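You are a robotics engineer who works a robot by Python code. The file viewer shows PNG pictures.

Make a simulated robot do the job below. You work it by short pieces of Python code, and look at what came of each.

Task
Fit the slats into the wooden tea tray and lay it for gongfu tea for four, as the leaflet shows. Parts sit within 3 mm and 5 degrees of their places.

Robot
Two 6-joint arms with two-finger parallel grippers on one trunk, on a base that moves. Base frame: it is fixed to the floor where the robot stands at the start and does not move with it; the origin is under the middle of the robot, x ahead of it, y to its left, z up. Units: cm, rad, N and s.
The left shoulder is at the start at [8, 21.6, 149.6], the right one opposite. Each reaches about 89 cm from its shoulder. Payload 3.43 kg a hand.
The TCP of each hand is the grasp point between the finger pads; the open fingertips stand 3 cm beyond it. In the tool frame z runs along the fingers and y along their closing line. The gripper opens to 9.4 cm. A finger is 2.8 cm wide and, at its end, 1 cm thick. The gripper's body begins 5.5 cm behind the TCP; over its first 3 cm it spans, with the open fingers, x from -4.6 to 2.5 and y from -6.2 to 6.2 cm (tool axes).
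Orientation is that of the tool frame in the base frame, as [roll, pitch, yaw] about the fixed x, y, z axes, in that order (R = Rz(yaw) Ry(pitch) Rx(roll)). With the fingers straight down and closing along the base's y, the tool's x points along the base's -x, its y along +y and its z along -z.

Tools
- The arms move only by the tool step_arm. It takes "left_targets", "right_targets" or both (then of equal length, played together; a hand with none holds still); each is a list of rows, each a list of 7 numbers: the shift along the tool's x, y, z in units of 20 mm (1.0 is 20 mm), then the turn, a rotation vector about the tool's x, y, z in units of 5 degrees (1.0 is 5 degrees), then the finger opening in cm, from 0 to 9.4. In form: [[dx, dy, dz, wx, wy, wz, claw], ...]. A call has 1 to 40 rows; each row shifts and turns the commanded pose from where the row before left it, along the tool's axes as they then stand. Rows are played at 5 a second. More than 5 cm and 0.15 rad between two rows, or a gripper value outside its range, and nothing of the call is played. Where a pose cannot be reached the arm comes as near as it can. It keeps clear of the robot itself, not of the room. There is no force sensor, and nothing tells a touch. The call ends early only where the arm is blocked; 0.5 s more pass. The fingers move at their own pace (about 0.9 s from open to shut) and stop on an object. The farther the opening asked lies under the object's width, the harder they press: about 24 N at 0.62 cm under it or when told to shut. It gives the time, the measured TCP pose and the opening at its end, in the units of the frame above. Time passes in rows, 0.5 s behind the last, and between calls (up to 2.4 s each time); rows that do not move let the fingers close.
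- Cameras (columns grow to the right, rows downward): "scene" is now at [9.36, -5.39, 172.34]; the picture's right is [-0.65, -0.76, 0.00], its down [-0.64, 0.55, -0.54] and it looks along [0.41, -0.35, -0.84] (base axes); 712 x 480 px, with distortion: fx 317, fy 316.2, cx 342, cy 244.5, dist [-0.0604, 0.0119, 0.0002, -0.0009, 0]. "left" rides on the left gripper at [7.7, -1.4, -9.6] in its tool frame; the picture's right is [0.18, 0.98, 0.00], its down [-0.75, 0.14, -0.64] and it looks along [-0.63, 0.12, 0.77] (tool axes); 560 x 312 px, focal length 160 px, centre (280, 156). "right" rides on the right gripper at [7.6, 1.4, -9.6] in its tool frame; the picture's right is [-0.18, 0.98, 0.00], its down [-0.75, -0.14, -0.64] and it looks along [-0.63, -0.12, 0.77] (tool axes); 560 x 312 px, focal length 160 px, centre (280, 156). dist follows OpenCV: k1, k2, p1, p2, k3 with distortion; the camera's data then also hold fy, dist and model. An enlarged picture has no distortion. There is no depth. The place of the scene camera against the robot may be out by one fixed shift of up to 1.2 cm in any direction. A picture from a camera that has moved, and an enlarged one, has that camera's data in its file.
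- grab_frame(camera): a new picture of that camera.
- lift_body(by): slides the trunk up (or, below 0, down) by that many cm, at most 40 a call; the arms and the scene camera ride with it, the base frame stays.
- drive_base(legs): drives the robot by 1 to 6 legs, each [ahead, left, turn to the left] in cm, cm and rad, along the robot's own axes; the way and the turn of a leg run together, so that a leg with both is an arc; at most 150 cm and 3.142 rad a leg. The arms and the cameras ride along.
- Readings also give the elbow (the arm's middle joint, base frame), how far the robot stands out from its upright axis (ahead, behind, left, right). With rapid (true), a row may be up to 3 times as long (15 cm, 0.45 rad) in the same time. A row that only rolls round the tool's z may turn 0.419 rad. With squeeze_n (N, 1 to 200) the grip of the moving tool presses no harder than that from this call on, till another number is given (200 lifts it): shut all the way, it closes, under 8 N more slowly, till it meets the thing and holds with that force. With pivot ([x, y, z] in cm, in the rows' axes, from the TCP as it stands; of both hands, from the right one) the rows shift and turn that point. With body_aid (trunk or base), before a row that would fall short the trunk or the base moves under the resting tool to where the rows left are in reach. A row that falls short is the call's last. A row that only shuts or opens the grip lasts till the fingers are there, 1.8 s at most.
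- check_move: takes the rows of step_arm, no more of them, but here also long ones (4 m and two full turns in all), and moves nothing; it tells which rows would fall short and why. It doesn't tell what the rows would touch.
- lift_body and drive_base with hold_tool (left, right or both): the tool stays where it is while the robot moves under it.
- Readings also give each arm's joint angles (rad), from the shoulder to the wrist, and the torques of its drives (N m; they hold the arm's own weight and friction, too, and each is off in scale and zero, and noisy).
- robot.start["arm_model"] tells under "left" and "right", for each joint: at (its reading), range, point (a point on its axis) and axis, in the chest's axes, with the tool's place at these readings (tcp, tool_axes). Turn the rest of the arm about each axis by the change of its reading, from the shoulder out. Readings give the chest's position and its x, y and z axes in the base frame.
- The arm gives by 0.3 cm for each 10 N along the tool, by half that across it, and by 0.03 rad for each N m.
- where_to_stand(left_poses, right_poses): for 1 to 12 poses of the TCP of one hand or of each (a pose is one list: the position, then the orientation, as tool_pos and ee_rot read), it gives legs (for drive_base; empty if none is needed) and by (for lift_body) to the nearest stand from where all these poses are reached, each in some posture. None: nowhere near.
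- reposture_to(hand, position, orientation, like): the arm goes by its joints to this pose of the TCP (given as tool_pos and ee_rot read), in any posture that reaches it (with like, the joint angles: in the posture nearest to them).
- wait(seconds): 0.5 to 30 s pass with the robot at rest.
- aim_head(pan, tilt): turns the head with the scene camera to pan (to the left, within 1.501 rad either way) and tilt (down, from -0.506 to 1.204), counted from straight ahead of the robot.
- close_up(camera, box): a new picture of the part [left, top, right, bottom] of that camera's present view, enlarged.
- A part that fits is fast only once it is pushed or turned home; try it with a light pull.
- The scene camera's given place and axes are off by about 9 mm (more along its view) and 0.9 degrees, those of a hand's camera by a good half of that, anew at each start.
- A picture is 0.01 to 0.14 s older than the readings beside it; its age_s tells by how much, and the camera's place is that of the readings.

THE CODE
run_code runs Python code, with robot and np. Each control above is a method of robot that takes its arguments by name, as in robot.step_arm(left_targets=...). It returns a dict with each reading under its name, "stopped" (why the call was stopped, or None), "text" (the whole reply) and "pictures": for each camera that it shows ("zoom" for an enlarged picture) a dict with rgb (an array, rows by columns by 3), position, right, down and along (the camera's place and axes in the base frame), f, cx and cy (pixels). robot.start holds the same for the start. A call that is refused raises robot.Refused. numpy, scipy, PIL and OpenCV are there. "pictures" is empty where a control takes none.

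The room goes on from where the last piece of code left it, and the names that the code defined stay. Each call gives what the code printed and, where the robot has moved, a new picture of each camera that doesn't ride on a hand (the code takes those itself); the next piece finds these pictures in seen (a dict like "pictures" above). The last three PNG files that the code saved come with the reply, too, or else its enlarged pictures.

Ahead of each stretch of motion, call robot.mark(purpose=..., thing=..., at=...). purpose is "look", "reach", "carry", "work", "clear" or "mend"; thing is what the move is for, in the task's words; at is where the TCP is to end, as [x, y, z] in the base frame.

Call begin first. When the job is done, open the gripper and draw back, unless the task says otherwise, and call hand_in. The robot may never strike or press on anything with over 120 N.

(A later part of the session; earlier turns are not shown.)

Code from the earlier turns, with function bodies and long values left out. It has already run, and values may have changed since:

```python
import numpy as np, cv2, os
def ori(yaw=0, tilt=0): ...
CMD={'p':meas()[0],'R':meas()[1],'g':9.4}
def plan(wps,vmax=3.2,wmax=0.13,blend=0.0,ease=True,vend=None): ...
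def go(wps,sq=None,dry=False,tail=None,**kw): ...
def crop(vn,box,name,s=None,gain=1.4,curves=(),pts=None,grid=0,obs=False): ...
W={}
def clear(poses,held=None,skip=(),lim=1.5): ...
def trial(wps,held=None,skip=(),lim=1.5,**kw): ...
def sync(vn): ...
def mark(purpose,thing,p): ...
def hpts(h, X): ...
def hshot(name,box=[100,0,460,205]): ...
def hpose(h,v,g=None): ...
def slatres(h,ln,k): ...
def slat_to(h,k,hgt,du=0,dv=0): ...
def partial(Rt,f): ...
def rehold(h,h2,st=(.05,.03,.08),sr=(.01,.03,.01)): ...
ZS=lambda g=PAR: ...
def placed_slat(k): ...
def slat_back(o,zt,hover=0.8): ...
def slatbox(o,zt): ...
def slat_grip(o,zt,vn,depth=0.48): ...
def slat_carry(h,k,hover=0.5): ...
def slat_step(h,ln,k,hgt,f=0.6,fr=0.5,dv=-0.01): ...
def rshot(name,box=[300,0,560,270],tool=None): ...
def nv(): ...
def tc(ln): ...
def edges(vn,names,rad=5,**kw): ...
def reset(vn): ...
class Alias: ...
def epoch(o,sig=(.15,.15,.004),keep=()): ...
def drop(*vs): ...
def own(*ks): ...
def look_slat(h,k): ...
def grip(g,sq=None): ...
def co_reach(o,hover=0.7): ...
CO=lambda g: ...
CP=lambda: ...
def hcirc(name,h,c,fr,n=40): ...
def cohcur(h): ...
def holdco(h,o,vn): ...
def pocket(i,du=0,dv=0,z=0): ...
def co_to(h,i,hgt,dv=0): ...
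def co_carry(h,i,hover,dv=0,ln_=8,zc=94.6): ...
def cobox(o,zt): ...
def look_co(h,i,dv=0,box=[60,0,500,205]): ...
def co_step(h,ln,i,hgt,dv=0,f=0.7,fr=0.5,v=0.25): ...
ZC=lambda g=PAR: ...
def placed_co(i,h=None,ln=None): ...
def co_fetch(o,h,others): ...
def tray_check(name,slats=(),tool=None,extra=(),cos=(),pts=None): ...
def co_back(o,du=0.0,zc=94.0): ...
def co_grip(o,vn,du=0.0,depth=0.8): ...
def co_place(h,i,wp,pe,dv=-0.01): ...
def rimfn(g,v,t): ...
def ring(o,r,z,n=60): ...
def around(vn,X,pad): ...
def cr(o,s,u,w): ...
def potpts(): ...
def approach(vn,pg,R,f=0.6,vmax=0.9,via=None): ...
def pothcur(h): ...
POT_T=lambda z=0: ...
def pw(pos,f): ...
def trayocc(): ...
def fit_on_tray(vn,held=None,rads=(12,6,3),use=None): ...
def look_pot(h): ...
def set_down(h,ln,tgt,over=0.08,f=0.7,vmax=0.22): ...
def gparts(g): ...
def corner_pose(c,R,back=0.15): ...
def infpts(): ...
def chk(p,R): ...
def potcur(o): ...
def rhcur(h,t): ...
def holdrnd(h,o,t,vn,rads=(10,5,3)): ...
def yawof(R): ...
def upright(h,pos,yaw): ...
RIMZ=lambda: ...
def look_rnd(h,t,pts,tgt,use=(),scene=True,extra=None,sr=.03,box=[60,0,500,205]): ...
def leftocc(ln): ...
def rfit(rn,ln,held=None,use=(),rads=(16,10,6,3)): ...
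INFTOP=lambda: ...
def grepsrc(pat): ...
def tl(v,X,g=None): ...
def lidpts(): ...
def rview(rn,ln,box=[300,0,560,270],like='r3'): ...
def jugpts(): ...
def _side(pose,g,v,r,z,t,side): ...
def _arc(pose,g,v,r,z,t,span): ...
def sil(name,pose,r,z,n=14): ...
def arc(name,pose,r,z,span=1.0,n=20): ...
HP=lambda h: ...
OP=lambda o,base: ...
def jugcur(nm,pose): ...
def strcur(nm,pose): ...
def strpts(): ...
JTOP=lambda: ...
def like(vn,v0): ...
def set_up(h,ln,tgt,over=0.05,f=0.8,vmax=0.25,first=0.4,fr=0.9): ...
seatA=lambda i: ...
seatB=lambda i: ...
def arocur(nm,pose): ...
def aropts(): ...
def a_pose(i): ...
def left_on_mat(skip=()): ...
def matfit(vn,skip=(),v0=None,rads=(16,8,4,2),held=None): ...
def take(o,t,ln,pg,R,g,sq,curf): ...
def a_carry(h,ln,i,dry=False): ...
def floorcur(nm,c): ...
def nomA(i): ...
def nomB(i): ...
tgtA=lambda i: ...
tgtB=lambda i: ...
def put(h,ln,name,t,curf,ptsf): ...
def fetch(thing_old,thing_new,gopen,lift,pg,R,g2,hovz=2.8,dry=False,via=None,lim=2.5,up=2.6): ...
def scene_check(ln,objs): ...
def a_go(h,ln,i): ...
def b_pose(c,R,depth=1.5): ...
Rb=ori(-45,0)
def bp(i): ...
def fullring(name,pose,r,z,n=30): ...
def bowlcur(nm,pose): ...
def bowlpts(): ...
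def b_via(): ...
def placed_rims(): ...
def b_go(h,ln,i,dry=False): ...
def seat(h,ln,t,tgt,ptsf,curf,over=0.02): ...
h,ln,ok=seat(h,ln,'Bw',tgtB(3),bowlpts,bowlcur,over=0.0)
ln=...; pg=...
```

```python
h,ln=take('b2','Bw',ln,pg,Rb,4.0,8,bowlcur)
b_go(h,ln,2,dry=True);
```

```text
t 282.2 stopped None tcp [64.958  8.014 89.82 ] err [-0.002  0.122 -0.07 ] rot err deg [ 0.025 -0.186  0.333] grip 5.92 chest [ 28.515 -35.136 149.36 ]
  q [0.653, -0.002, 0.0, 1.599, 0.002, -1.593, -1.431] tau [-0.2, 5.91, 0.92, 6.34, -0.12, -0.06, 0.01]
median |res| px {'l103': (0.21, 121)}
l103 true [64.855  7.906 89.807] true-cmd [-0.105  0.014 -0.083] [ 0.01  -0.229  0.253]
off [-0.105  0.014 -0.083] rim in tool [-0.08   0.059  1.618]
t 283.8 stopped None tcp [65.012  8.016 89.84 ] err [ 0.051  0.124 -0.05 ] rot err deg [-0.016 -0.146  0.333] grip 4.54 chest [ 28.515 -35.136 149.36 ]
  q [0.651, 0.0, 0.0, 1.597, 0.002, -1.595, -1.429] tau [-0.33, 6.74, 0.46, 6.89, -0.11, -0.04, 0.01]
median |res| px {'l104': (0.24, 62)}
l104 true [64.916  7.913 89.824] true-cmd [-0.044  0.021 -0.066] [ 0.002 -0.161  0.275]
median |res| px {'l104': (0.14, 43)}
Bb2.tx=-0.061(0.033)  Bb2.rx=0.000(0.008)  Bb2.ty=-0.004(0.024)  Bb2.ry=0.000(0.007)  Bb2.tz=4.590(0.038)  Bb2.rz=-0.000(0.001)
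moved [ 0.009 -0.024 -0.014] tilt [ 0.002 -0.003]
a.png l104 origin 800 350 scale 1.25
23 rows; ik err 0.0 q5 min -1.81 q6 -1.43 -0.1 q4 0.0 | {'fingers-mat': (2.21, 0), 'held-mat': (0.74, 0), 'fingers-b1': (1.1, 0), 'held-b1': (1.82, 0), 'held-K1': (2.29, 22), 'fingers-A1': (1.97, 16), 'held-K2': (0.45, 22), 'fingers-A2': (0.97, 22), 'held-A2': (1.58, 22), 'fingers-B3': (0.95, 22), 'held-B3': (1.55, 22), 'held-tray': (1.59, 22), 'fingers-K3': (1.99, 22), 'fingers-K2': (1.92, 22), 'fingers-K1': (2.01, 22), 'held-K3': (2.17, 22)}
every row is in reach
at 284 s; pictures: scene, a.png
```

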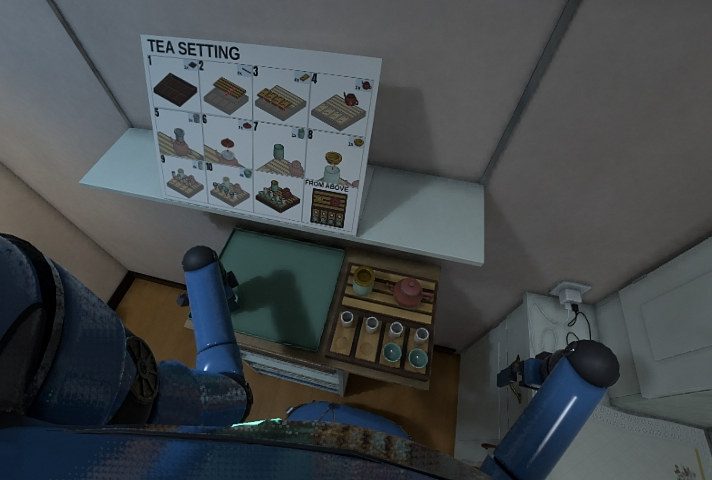

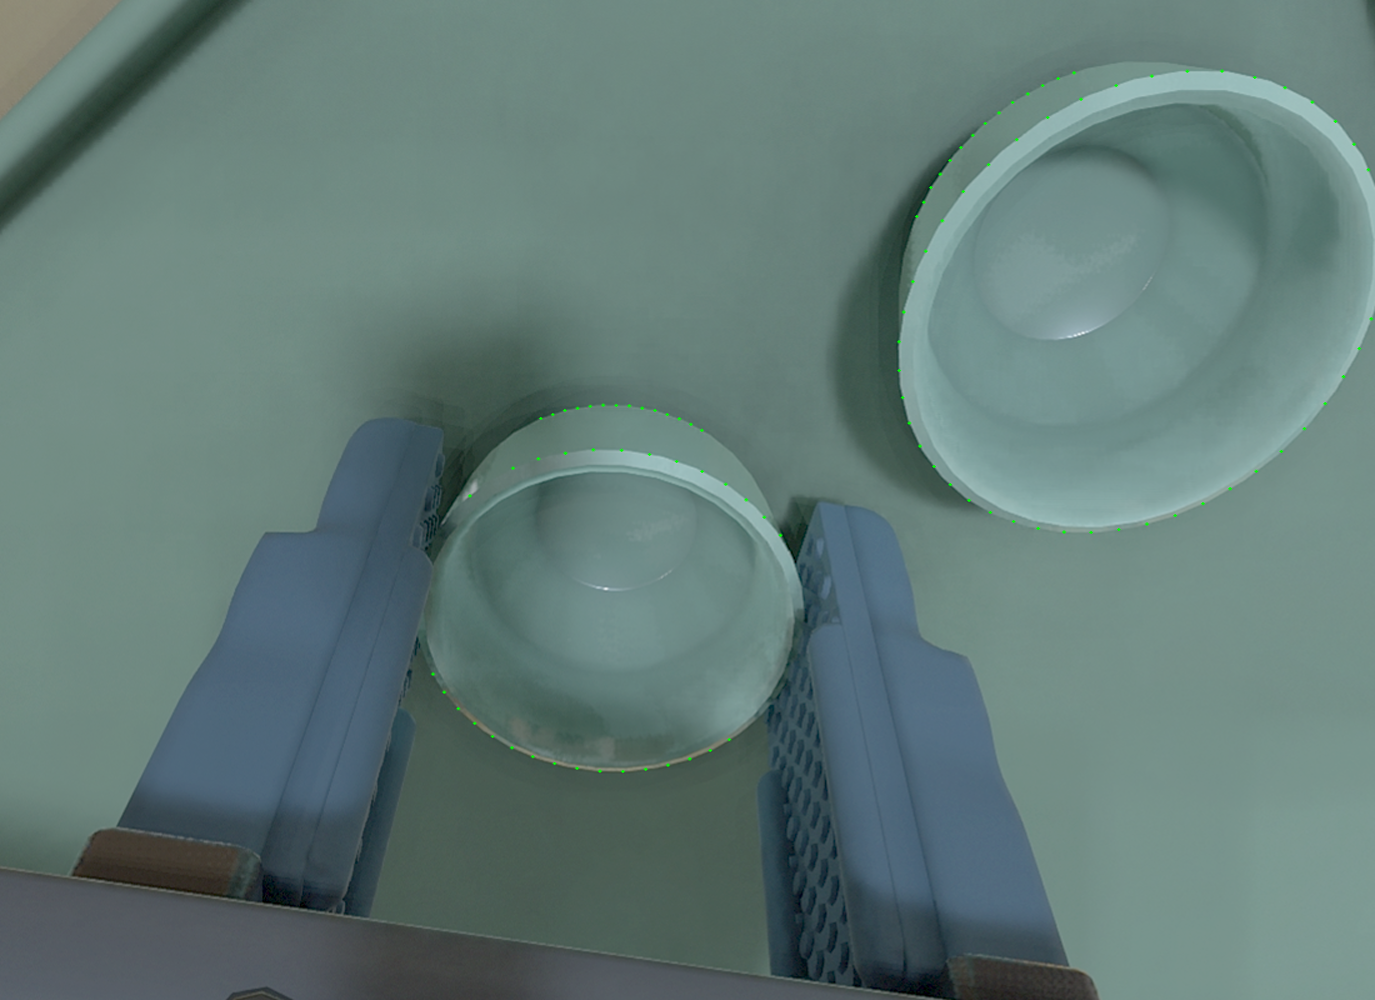

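```python
h,ln,sn=b_go(h,ln,2)
```

```text
23 rows; ik err 0.0 q5 min -1.81 q6 -1.43 -0.1 q4 0.0 | {'fingers-mat': (2.21, 0), 'held-mat': (0.74, 0), 'fingers-b1': (1.1, 0), 'held-b1': (1.82, 0), 'held-K1': (2.29, 22), 'fingers-A1': (1.97, 16), 'held-K2': (0.45, 22), 'fingers-A2': (0.97, 22), 'held-A2': (1.58, 22), 'fingers-B3': (0.95, 22), 'held-B3': (1.55, 22), 'held-tray': (1.59, 22), 'fingers-K3': (1.99, 22), 'fingers-K2': (1.92, 22), 'fingers-K1': (2.01, 22), 'held-K3': (2.17, 22)}
every row is in reach
t 288.9 stopped None tcp [ 61.011 -33.055  94.77 ] err [-0.161 -0.087  0.131] rot err deg [ 0.104  0.141 -0.151] grip 4.54 chest [ 28.52  -35.145 149.36 ]
  q [-0.67, -0.119, 0.0, 1.873, 0.0, -1.758, -0.099] tau [0.21, 5.2, 1.25, 5.89, -0.03, -0.04, 0.04]
median |res| px {'l105': (0.32, 270)}
foot off [-0.232 -0.081  0.823] tilt [ 0.33  -0.115]
Bl105.tx=-0.066(0.034)  Bl105.rx=0.001(0.008)  Bl105.ty=-0.005(0.024)  Bl105.ry=0.001(0.007)  Bl105.tz=4.598(0.039)  Bl105.rz=0.000(0.001)
l105 true [ 60.961 -33.05   94.769] true-cmd [-0.211 -0.082  0.13 ] [ 0.069  0.297 -0.235]
b.png l105 origin 600 250 scale 1.0
at 289 s; pictures: scene, b.png
```

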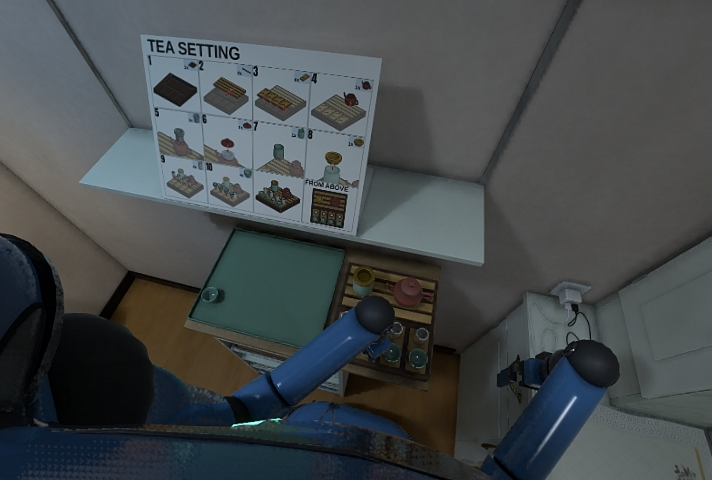

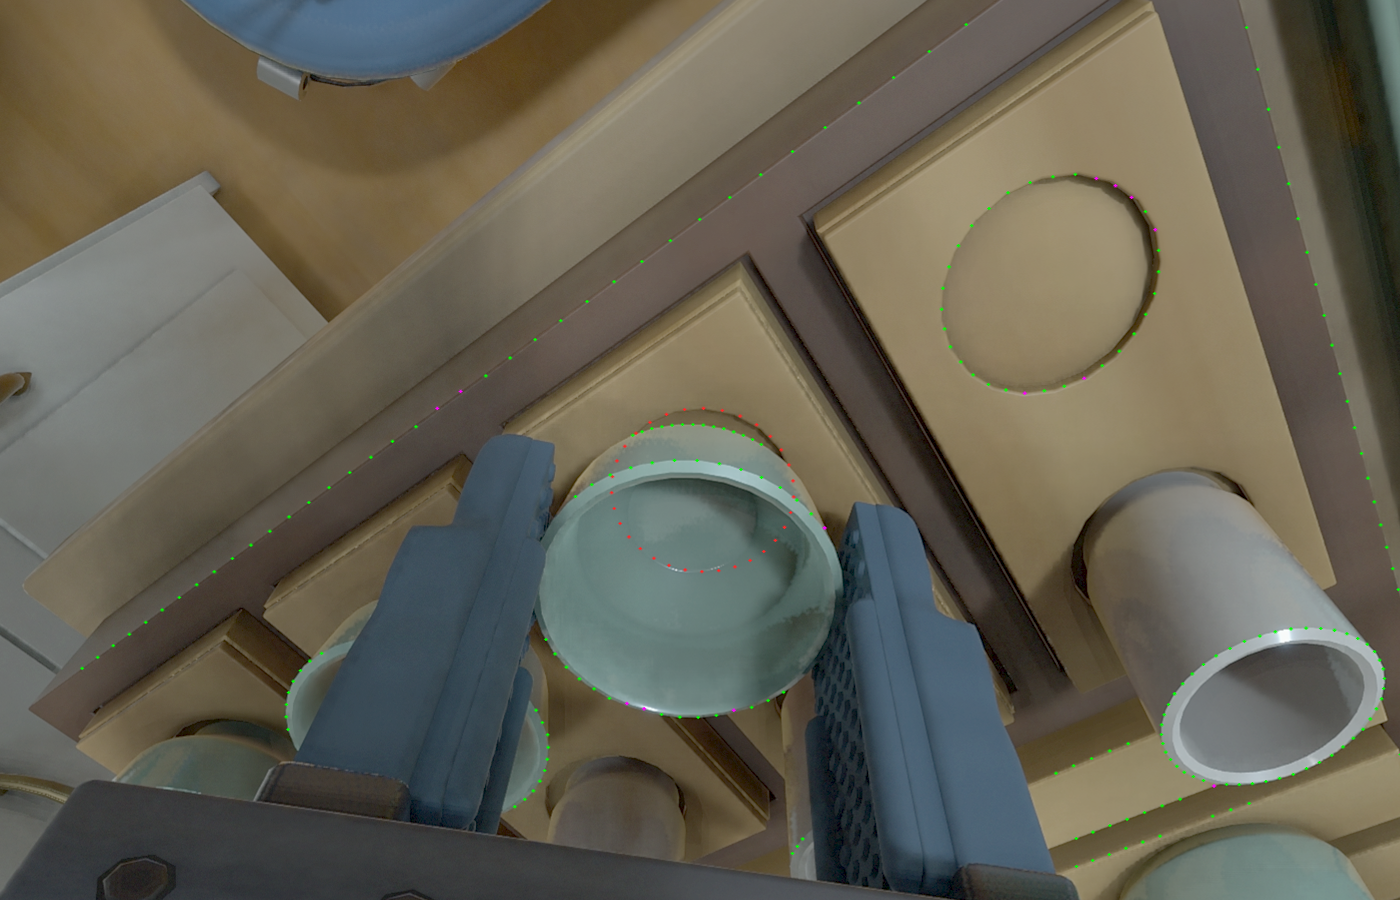

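```python
h,ln,ok=seat(h,ln,'Bw',tgtB(2),bowlpts,bowlcur,over=0.02);print(ok)
if ok:
    put(h,ln,'B2','Bw',bowlcur,bowlpts);pg=bp(1)
    ln=fetch('tea bowl','tea bowl',5.6,3.6,pg,Rb,5.9,hovz=2.2,up=2.8,via=b_via())
    crop(ln,None,'a.png',obs=True);scene_check(ln,['A4','A3','A2','A1','B4','B3','B2'])
```

```text
move [ 0.232  0.081 -0.823] turn [-0.115 -0.33   0.   ]
t 290.0 stopped None tcp [ 61.291 -32.996  93.92 ] err [ 0.158 -0.015 -0.006] rot err deg [0.092 0.008 0.083] grip 4.54 chest [ 28.506 -35.14  149.36 ]
  q [-0.661, -0.117, 0.0, 1.847, 0.0, -1.731, -0.106] tau [0.05, 4.57, 0.52, 5.76, -0.14, -0.01, 0.06]
median |res| px {'l106': (0.34, 263)}
foot off [-0.032  0.049 -0.016] tilt [ 0.351 -0.027]
Bl106.tx=-0.075(0.034)  Bl106.rx=-0.001(0.008)  Bl106.ty=-0.010(0.024)  Bl106.ry=0.001(0.007)  Bl106.tz=4.611(0.038)  Bl106.rz=0.000(0.001)
l106 true [ 61.158 -32.909  93.943] true-cmd [0.025 0.071 0.017] [0.049 0.163 0.016]
c.png l106 origin 900 400 scale 1.4286
True
24 rows; ik err 0.0 q5 min -1.85 q6 -1.57 -0.11 q4 0.0 | {'fingers-K3': (2.1, 0), 'fingers-K2': (2.09, 0), 'fingers-K1': (2.1, 0), 'fingers-A2': (1.01, 0), 'fingers-B3': (0.89, 0), 'fingers-B2': (0.41, 0), 'fingers-A1': (1.61, 4), 'fingers-b1': (0.9, 23)}
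every row is in reach
t 290.7 stopped None tcp [ 61.304 -33.001  93.87 ] err [ 0.146 -0.092 -0.073] rot err deg [ 0.043 -0.154  0.067] grip 5.66 chest [ 28.52  -35.145 149.36 ]
  q [-0.661, -0.117, 0.0, 1.845, 0.0, -1.73, -0.106] tau [-0.23, 5.44, 0.47, 6.2, -0.13, -0.18, 0.12]
t 296.0 stopped None tcp [64.902 14.417 91.83 ] err [ 0.094  0.022 -0.26 ] rot err deg [-0.057 -0.267 -0.011] grip 5.84 chest [ 28.515 -35.136 149.36 ]
  q [0.784, 0.113, 0.0, 1.527, 0.005, -1.637, -1.567] tau [0.03, 7.52, 1.08, 5.49, -0.15, -0.01, -0.01]
median |res| px {'l107': (0.17, 62)}
l107 true [64.807 14.377 91.831] true-cmd [-0.    -0.019 -0.259] [-0.088 -0.29   0.02 ]
a.png l107 origin 0 0 scale 0.5305
median |res| px {'sl107': (0.09, 517)}
A4 from recess [0.036 0.055] from plan [0.018 0.004]
A3 from recess [0.059 0.1  ] from plan [0.002 0.091]
A2 from recess [-0.046  0.022] from plan [-0.079 -0.053]
A1 from recess [-0.078  0.017] from plan [-0.069  0.073]
B4 from recess [0.021 0.029] from plan [ 0.002 -0.036]
B3 from recess [0.036 0.071] from plan [-0.022  0.069]
B2 from recess [-0.041  0.125] from plan [-0.073  0.03 ]
b.png sl107 origin 0 0 scale 1.2626
at 296 s; pictures: scene, c.png, a.png, b.png
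```

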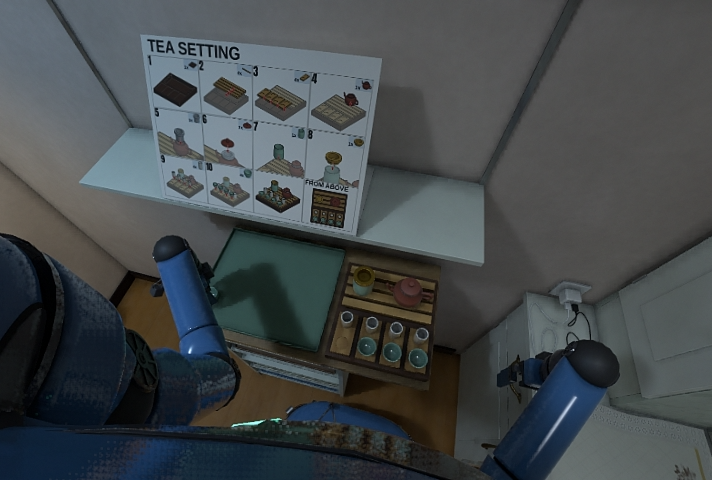

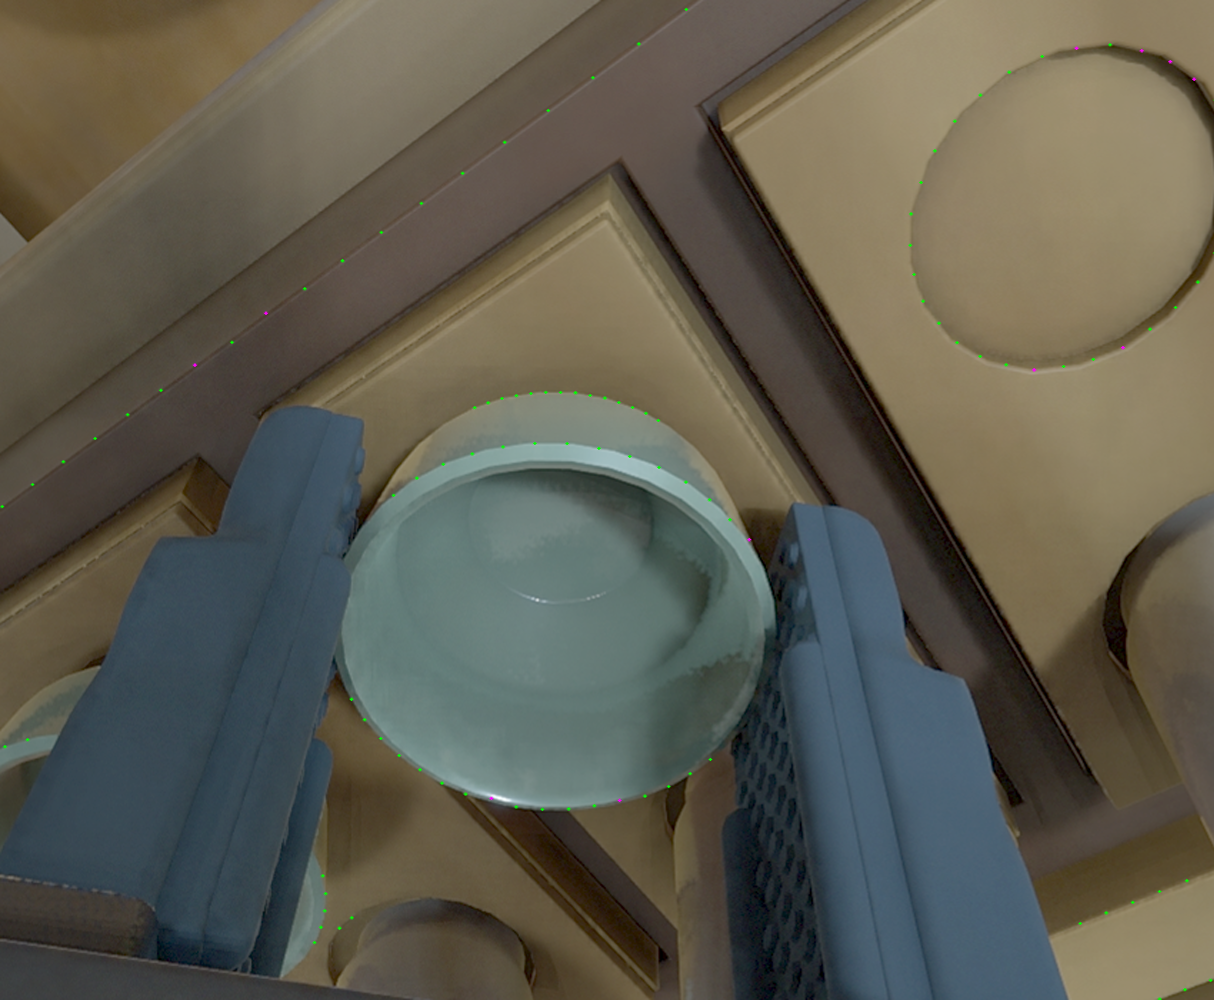

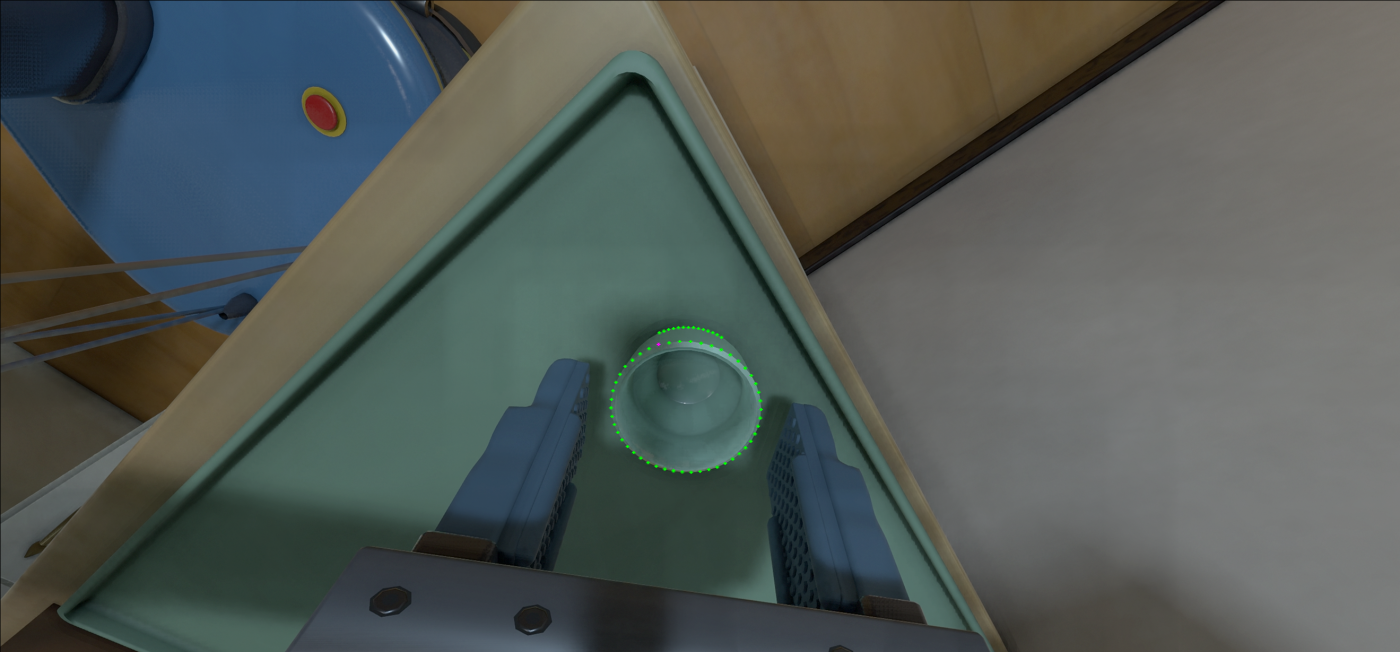

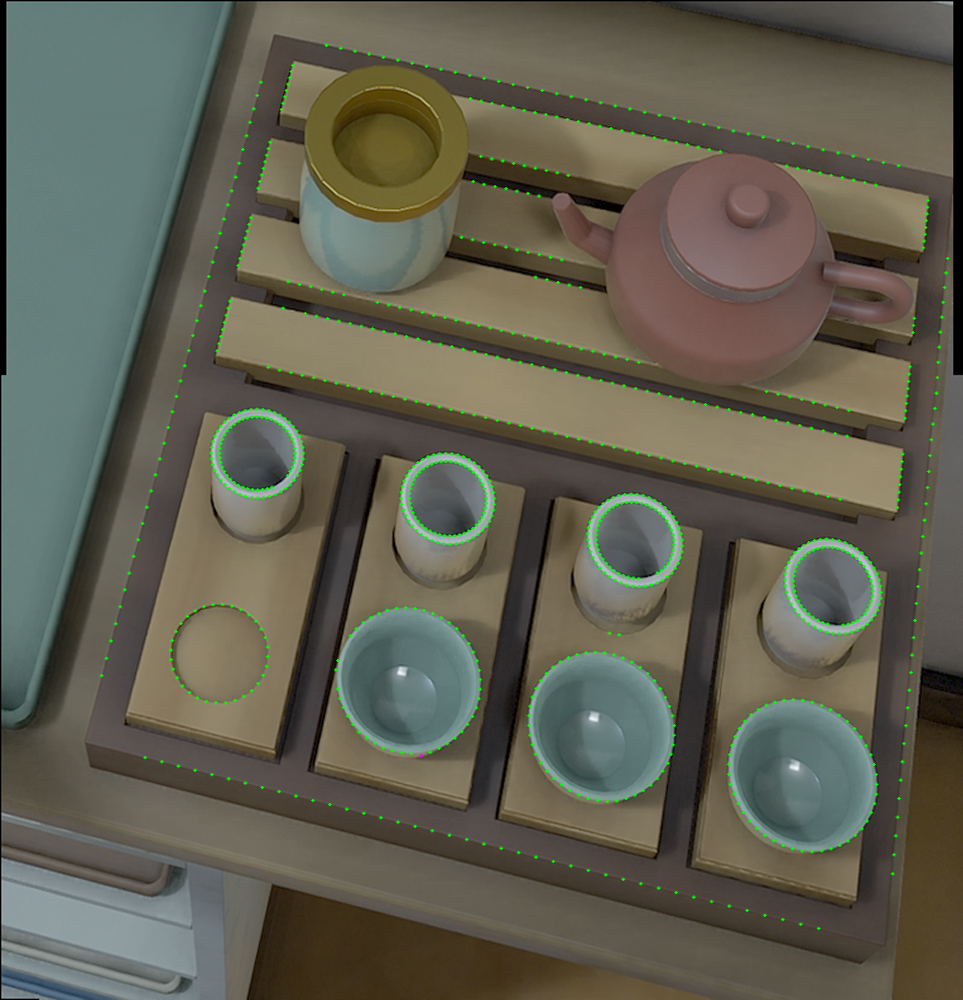

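```python
_lom=left_on_mat
def left_on_mat(skip=()): return _lom(skip) or _lom()
h,ln=take('b1','Bw',ln,pg,Rb,4.0,8,bowlcur)
ps=b_go(h,ln,1,dry=True);print(np.array([p[0] for p in ps]).round(1))
```

```text
t 297.0 stopped None tcp [64.744 14.38  89.75 ] err [-0.064 -0.016 -0.14 ] rot err deg [-0.098 -0.227 -0.011] grip 5.84 chest [ 28.515 -35.136 149.36 ]
  q [0.784, 0.119, 0.0, 1.454, 0.005, -1.571, -1.567] tau [0.26, 8.25, 1.07, 6.54, -0.11, -0.04, -0.04]
median |res| px {'l108': (0.12, 61)}
l108 true [64.826 14.392 89.776] true-cmd [ 0.019 -0.004 -0.114] [-0.138 -0.283 -0.003]
off [ 0.019 -0.004 -0.114] rim in tool [ 0.024 -0.014  1.586]
t 298.5 stopped None tcp [64.73  14.385 89.74 ] err [-0.077 -0.011 -0.15 ] rot err deg [-0.017 -0.146 -0.011] grip 4.55 chest [ 28.515 -35.136 149.36 ]
  q [0.784, 0.12, 0.0, 1.454, 0.003, -1.573, -1.567] tau [-0.56, 8.71, 0.78, 5.91, -0.13, -0.23, 0.07]
median |res| px {'l109': (0.13, 44)}
l109 true [64.797 14.4   89.759] true-cmd [-0.01   0.004 -0.131] [-0.111 -0.212 -0.004]
median |res| px {'l109': (0.14, 44)}
Bb1.tx=0.008(0.032)  Bb1.rx=-0.001(0.007)  Bb1.ty=-0.002(0.024)  Bb1.ry=-0.000(0.007)  Bb1.tz=4.508(0.038)  Bb1.rz=0.000(0.001)
moved [-0.    -0.     0.003] tilt [-0.012  0.043]
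a.png l109 origin 800 350 scale 1.25
23 rows; ik err 0.0 q5 min -1.79 q6 -1.57 -0.29 q4 0.0 | {'fingers-mat': (2.15, 0), 'held-mat': (0.76, 0), 'held-K1': (0.45, 22), 'fingers-A1': (0.87, 22), 'held-A1': (1.57, 22), 'fingers-B2': (0.96, 22), 'held-tray': (1.59, 22), 'fingers-K2': (1.95, 22), 'fingers-K1': (1.84, 22), 'held-B2': (1.66, 22), 'held-K2': (2.3, 22)}
every row is in reach
[[ 64.7  14.4  90.6]
 [ 64.7  14.3  92.2]
 [ 64.5  14.   93.8]
 [ 64.4  13.1  94.7]
 [ 64.2  11.5  95.1]
 [ 63.9   9.2  95.2]
 [ 63.6   6.5  95.3]
 [ 63.3   3.7  95.4]
 [ 63.    1.   95.5]
 [ 62.6  -1.8  95.6]
 [ 62.3  -4.5  95.7]
 [ 62.   -7.3  95.8]
 [ 61.7 -10.   95.9]
 [ 61.4 -12.8  96. ]
 [ 61.  -15.5  96.1]
 [ 60.7 -18.2  96.2]
 [ 60.5 -20.5  96.3]
 [ 60.3 -22.3  96.4]
 [ 60.1 -23.7  96.4]
 [ 60.2 -24.6  96.1]
 [ 60.5 -25.5  95.5]
 [ 60.9 -26.2  94.9]
 [ 61.1 -26.5  94.6]]
at 299 s; pictures: scene, a.png
```

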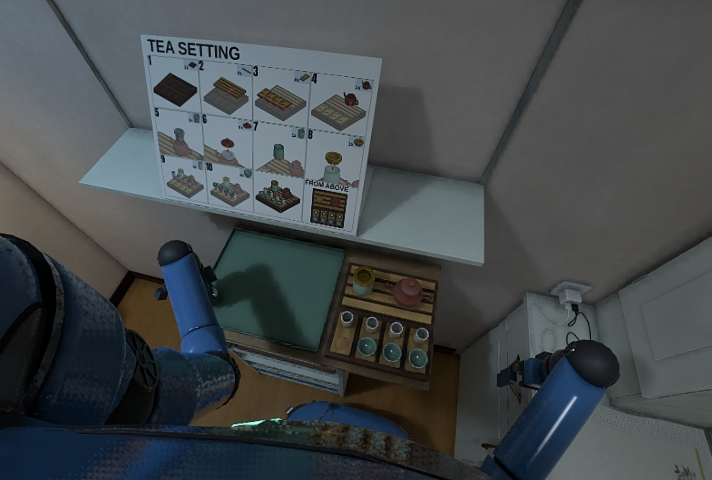

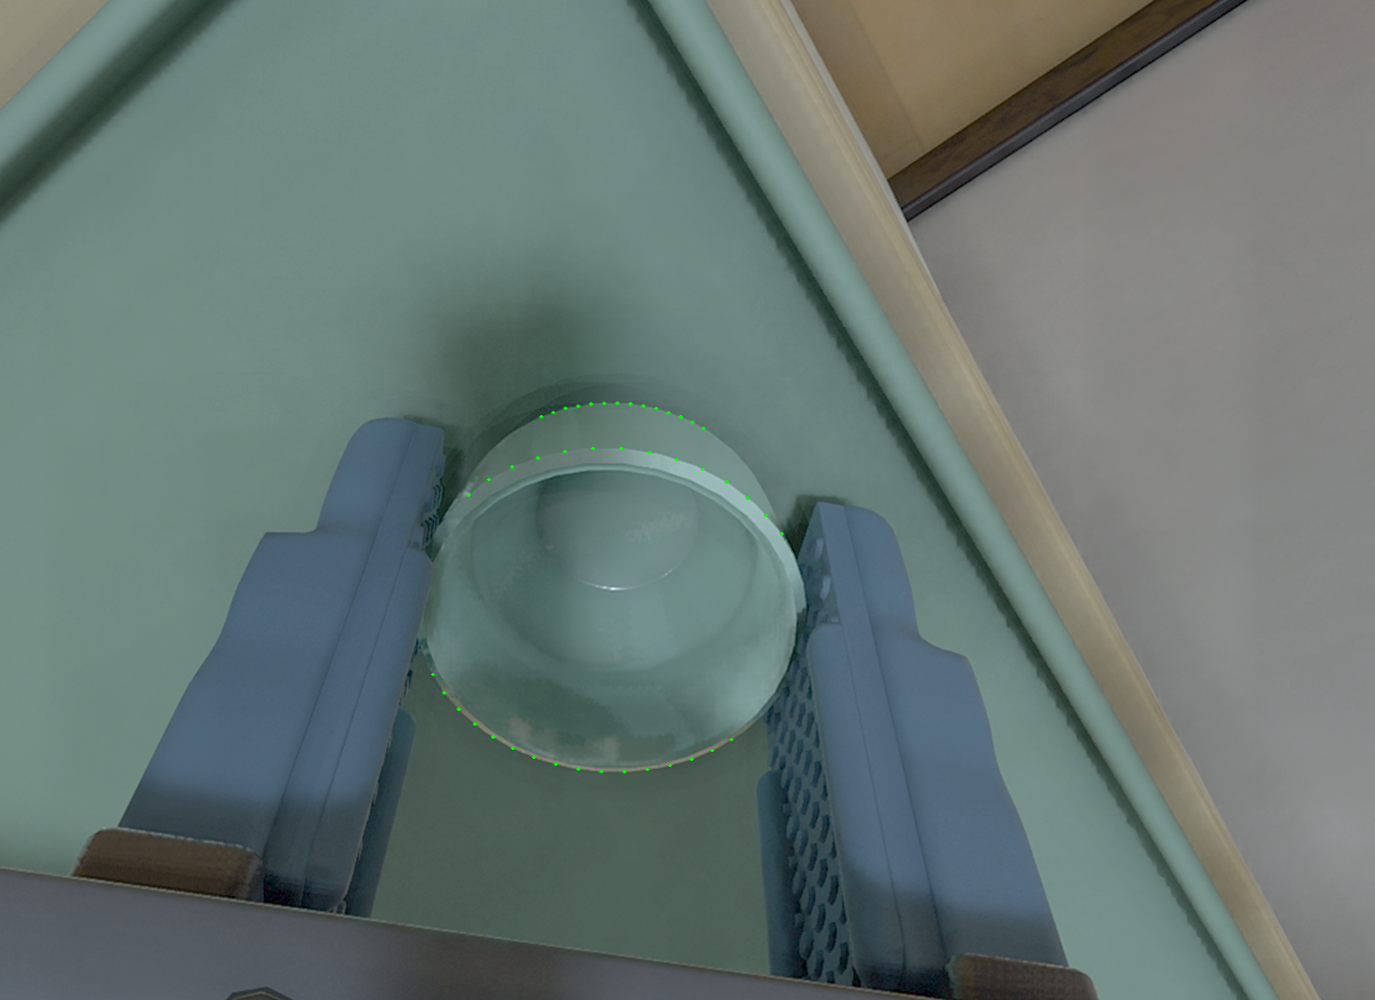

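```python
h,ln,sn=b_go(h,ln,1)
```

```text
23 rows; ik err 0.0 q5 min -1.79 q6 -1.57 -0.29 q4 0.0 | {'fingers-mat': (2.15, 0), 'held-mat': (0.76, 0), 'held-K1': (0.45, 22), 'fingers-A1': (0.87, 22), 'held-A1': (1.57, 22), 'fingers-B2': (0.96, 22), 'held-tray': (1.59, 22), 'fingers-K2': (1.95, 22), 'fingers-K1': (1.84, 22), 'held-B2': (1.66, 22), 'held-K2': (2.3, 22)}
every row is in reach
t 303.4 stopped None tcp [ 61.231 -26.583  94.58 ] err [ 0.139 -0.051  0.023] rot err deg [ 0.014 -0.148 -0.094] grip 4.53 chest [ 28.515 -35.159 149.36 ]
  q [-0.482, -0.216, 0.0, 1.96, -0.002, -1.738, -0.284] tau [-0.1, 3.07, 0.81, 7.31, 0.07, -0.06, 0.1]
median |res| px {'l110': (0.35, 168)}
foot off [ 0.058 -0.008  0.757] tilt [-0.17   0.023]
Bl110.tx=-0.001(0.034)  Bl110.rx=-0.001(0.008)  Bl110.ty=-0.002(0.025)  Bl110.ry=-0.001(0.007)  Bl110.tz=4.520(0.040)  Bl110.rz=0.000(0.001)
l110 true [ 61.132 -26.531  94.625] true-cmd [0.04  0.001 0.069] [-0.031 -0.143 -0.105]
b.png l110 origin 600 250 scale 1.0
at 303 s; pictures: scene, b.png
```

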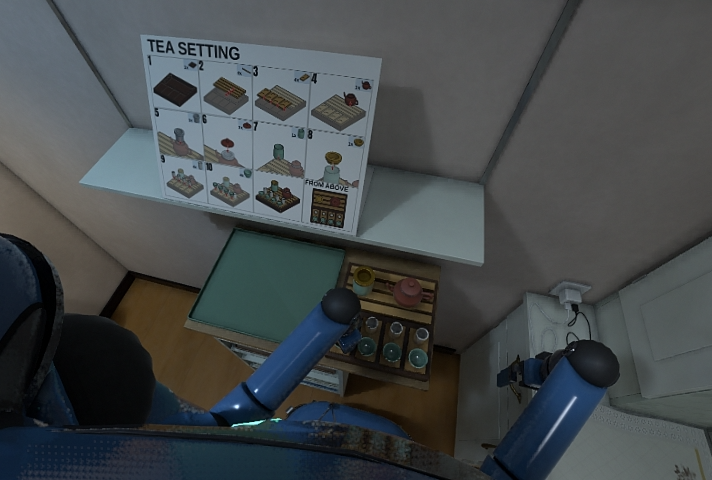

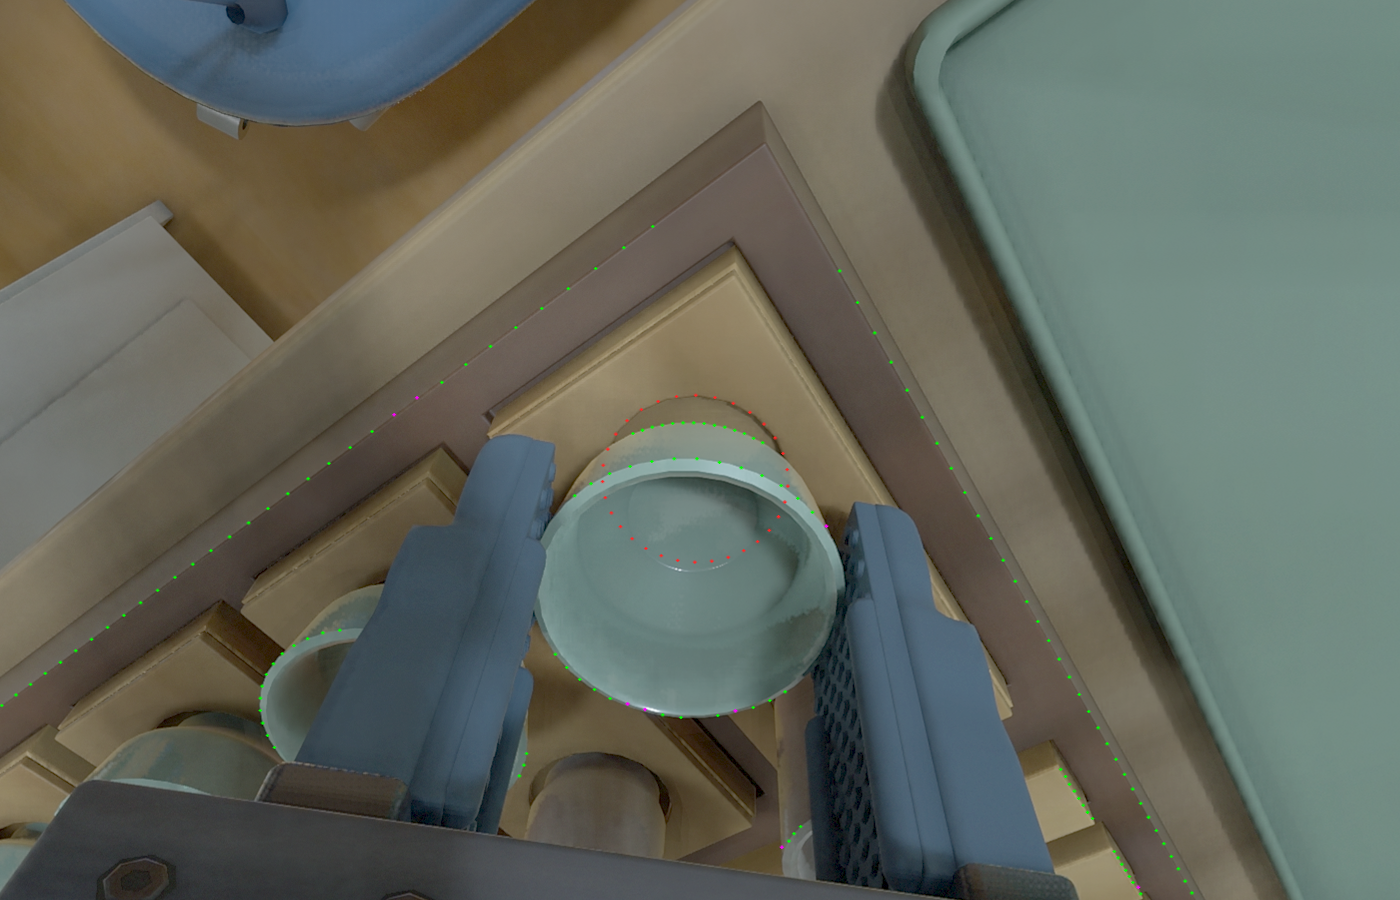

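```python
h,ln,ok=seat(h,ln,'Bw',tgtB(1),bowlpts,bowlcur,over=0.03);print(ok)
if ok:
    put(h,ln,'B1','Bw',bowlcur,bowlpts)
    p0=CMD['p'].copy();R0=CMD['R'].copy()
    pe=np.array([62.0,-8.0,104.0]);Re=ori(-45,12)
    wps=[(p0+[0,0,4.2],R0,5.6),(np.array([60.5,-19.5,100.5]),ori(-45,5),7.0),(pe,Re,9.4)]
    g0=CMD['g'];CMD['g']=5.6;trial(wps,blend=2.5,lim=6);CMD['g']=g0
```

```text
move [-0.058  0.008 -0.757] turn [ 0.023  0.17  -0.   ]
t 304.3 stopped None tcp [ 61.07  -26.589  93.81 ] err [-0.023 -0.064 -0.029] rot err deg [-0.047 -0.172  0.011] grip 4.53 chest [ 28.506 -35.14  149.36 ]
  q [-0.483, -0.22, 0.0, 1.939, 0.0, -1.714, -0.283] tau [-0.54, 3.83, 0.45, 6.77, -0.11, -0.13, 0.06]
median |res| px {'l111': (0.32, 155)}
foot off [-0.004 -0.037  0.026] tilt [-0.245  0.158]
Bl111.tx=0.001(0.034)  Bl111.rx=-0.001(0.008)  Bl111.ty=-0.005(0.025)  Bl111.ry=-0.000(0.007)  Bl111.tz=4.516(0.039)  Bl111.rz=0.000(0.001)
l111 true [ 61.066 -26.551  93.89 ] true-cmd [-0.026 -0.026  0.051] [-0.112 -0.184  0.018]
c.png l111 origin 900 400 scale 1.4286
True
13 rows; ik err 0.0 q5 min -1.93 q6 -1.07 -0.29 q4 0.2 | {'fingers-tray': (3.16, 0), 'fingers-K2': (2.06, 0), 'fingers-K1': (2.02, 0), 'fingers-rimR': (5.68, 0), 'fingers-A2': (5.81, 0), 'fingers-A1': (0.85, 0), 'body-A1': (5.98, 0), 'fingers-B2': (0.79, 0), 'fingers-B1': (0.42, 0)}
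every row is in reach
at 304 s; pictures: scene, c.png
```

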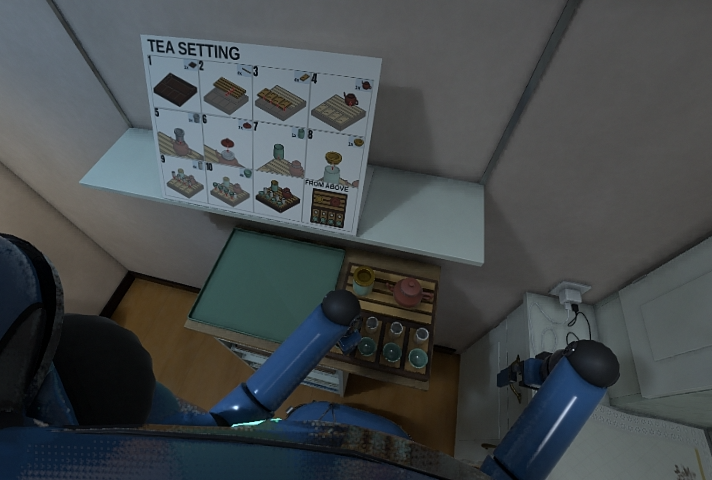

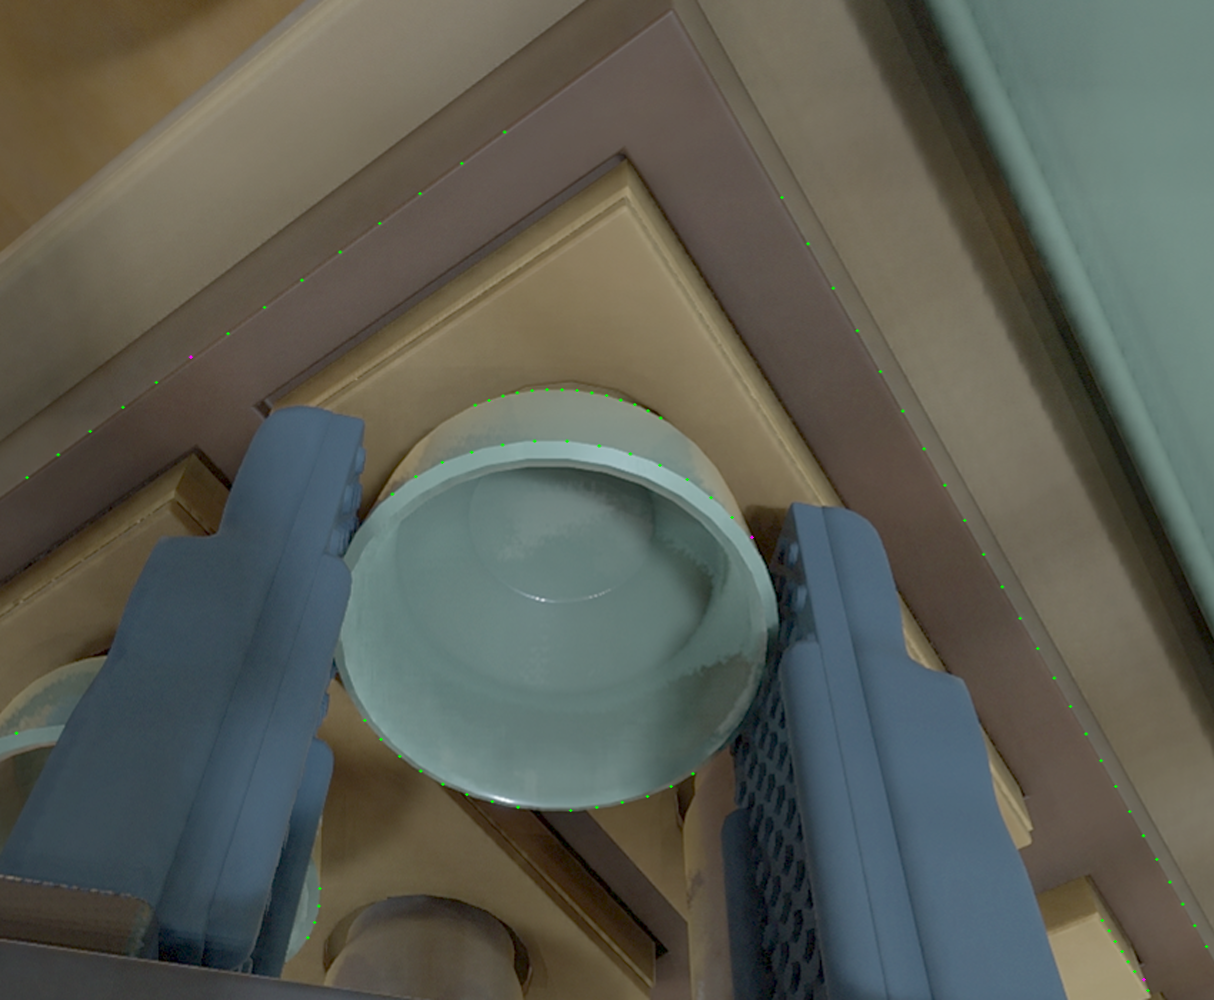

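```python
pe=np.array([62.5,-9.0,103.0]);Re=ori(-45,14)
wps=[(p0+[0,0,4.2],R0,5.6),(np.array([60.5,-19.5,100.0]),ori(-45,6),7.0),(pe,Re,9.4)]
g0=CMD['g'];CMD['g']=5.6;rows,ps=plan(wps,blend=2.5);clear(ps,None,(),3);txt=robot.check_move(left_targets=rows)['text'];print(txt);CMD['g']=g0
assert 'every row' in txt
mark('clear','tea bowl',pe);grip(5.6);go(wps,blend=2.5)
ln=nv();hshot(ln,[0,0,560,312]);crop(ln,None,'a.png',gain=1.8)
scene_check(ln,['A4','A3','A2','A1','B4','B3','B2','B1'])
```

```text
13 rows; ik err 0.0 q5 min -1.87 q6 -1.05 -0.29 q4 0.23 | {'fingers-K2': (2.02, 0), 'fingers-K1': (1.99, 0), 'fingers-A1': (0.85, 0), 'fingers-B2': (0.79, 0), 'fingers-B1': (0.42, 0)}
every row is in reach
t 305.1 stopped None tcp [ 61.09  -26.536  93.8  ] err [ 0.024  0.015 -0.09 ] rot err deg [ 0.066  0.012 -0.007] grip 5.63 chest [ 28.506 -35.14  149.36 ]
  q [-0.48, -0.222, 0.0, 1.941, 0.0, -1.714, -0.286] tau [-0.27, 3.39, 0.4, 6.57, 0.0, -0.2, 0.07]
t 308.1 stopped None tcp [ 62.635  -9.003 102.94 ] err [ 0.135 -0.003 -0.06 ] rot err deg [-0.002  0.516 -0.044] grip 9.39 chest [ 28.502 -35.131 149.36 ]
  q [0.346, -0.281, 0.0, 2.264, 0.227, -1.876, -1.049] tau [-0.53, 2.08, 0.94, 6.01, 0.01, 0.11, 0.1]
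a.png l112 origin 0 0 scale 0.4169
median |res| px {'sl112': (0.09, 552)}
A4 from recess [0.042 0.056] from plan [0.024 0.005]
A3 from recess [0.058 0.097] from plan [0.001 0.088]
A2 from recess [-0.049  0.023] from plan [-0.082 -0.053]
A1 from recess [-0.084  0.02 ] from plan [-0.074  0.076]
B4 from recess [0.03  0.038] from plan [ 0.011 -0.027]
B3 from recess [0.043 0.08 ] from plan [-0.014  0.078]
B2 from recess [-0.037  0.132] from plan [-0.069  0.037]
B1 from recess [-0.054  0.037] from plan [-0.044  0.098]
b.png sl112 origin 0 0 scale 1.261
at 308 s; pictures: scene, a.png, b.png
```

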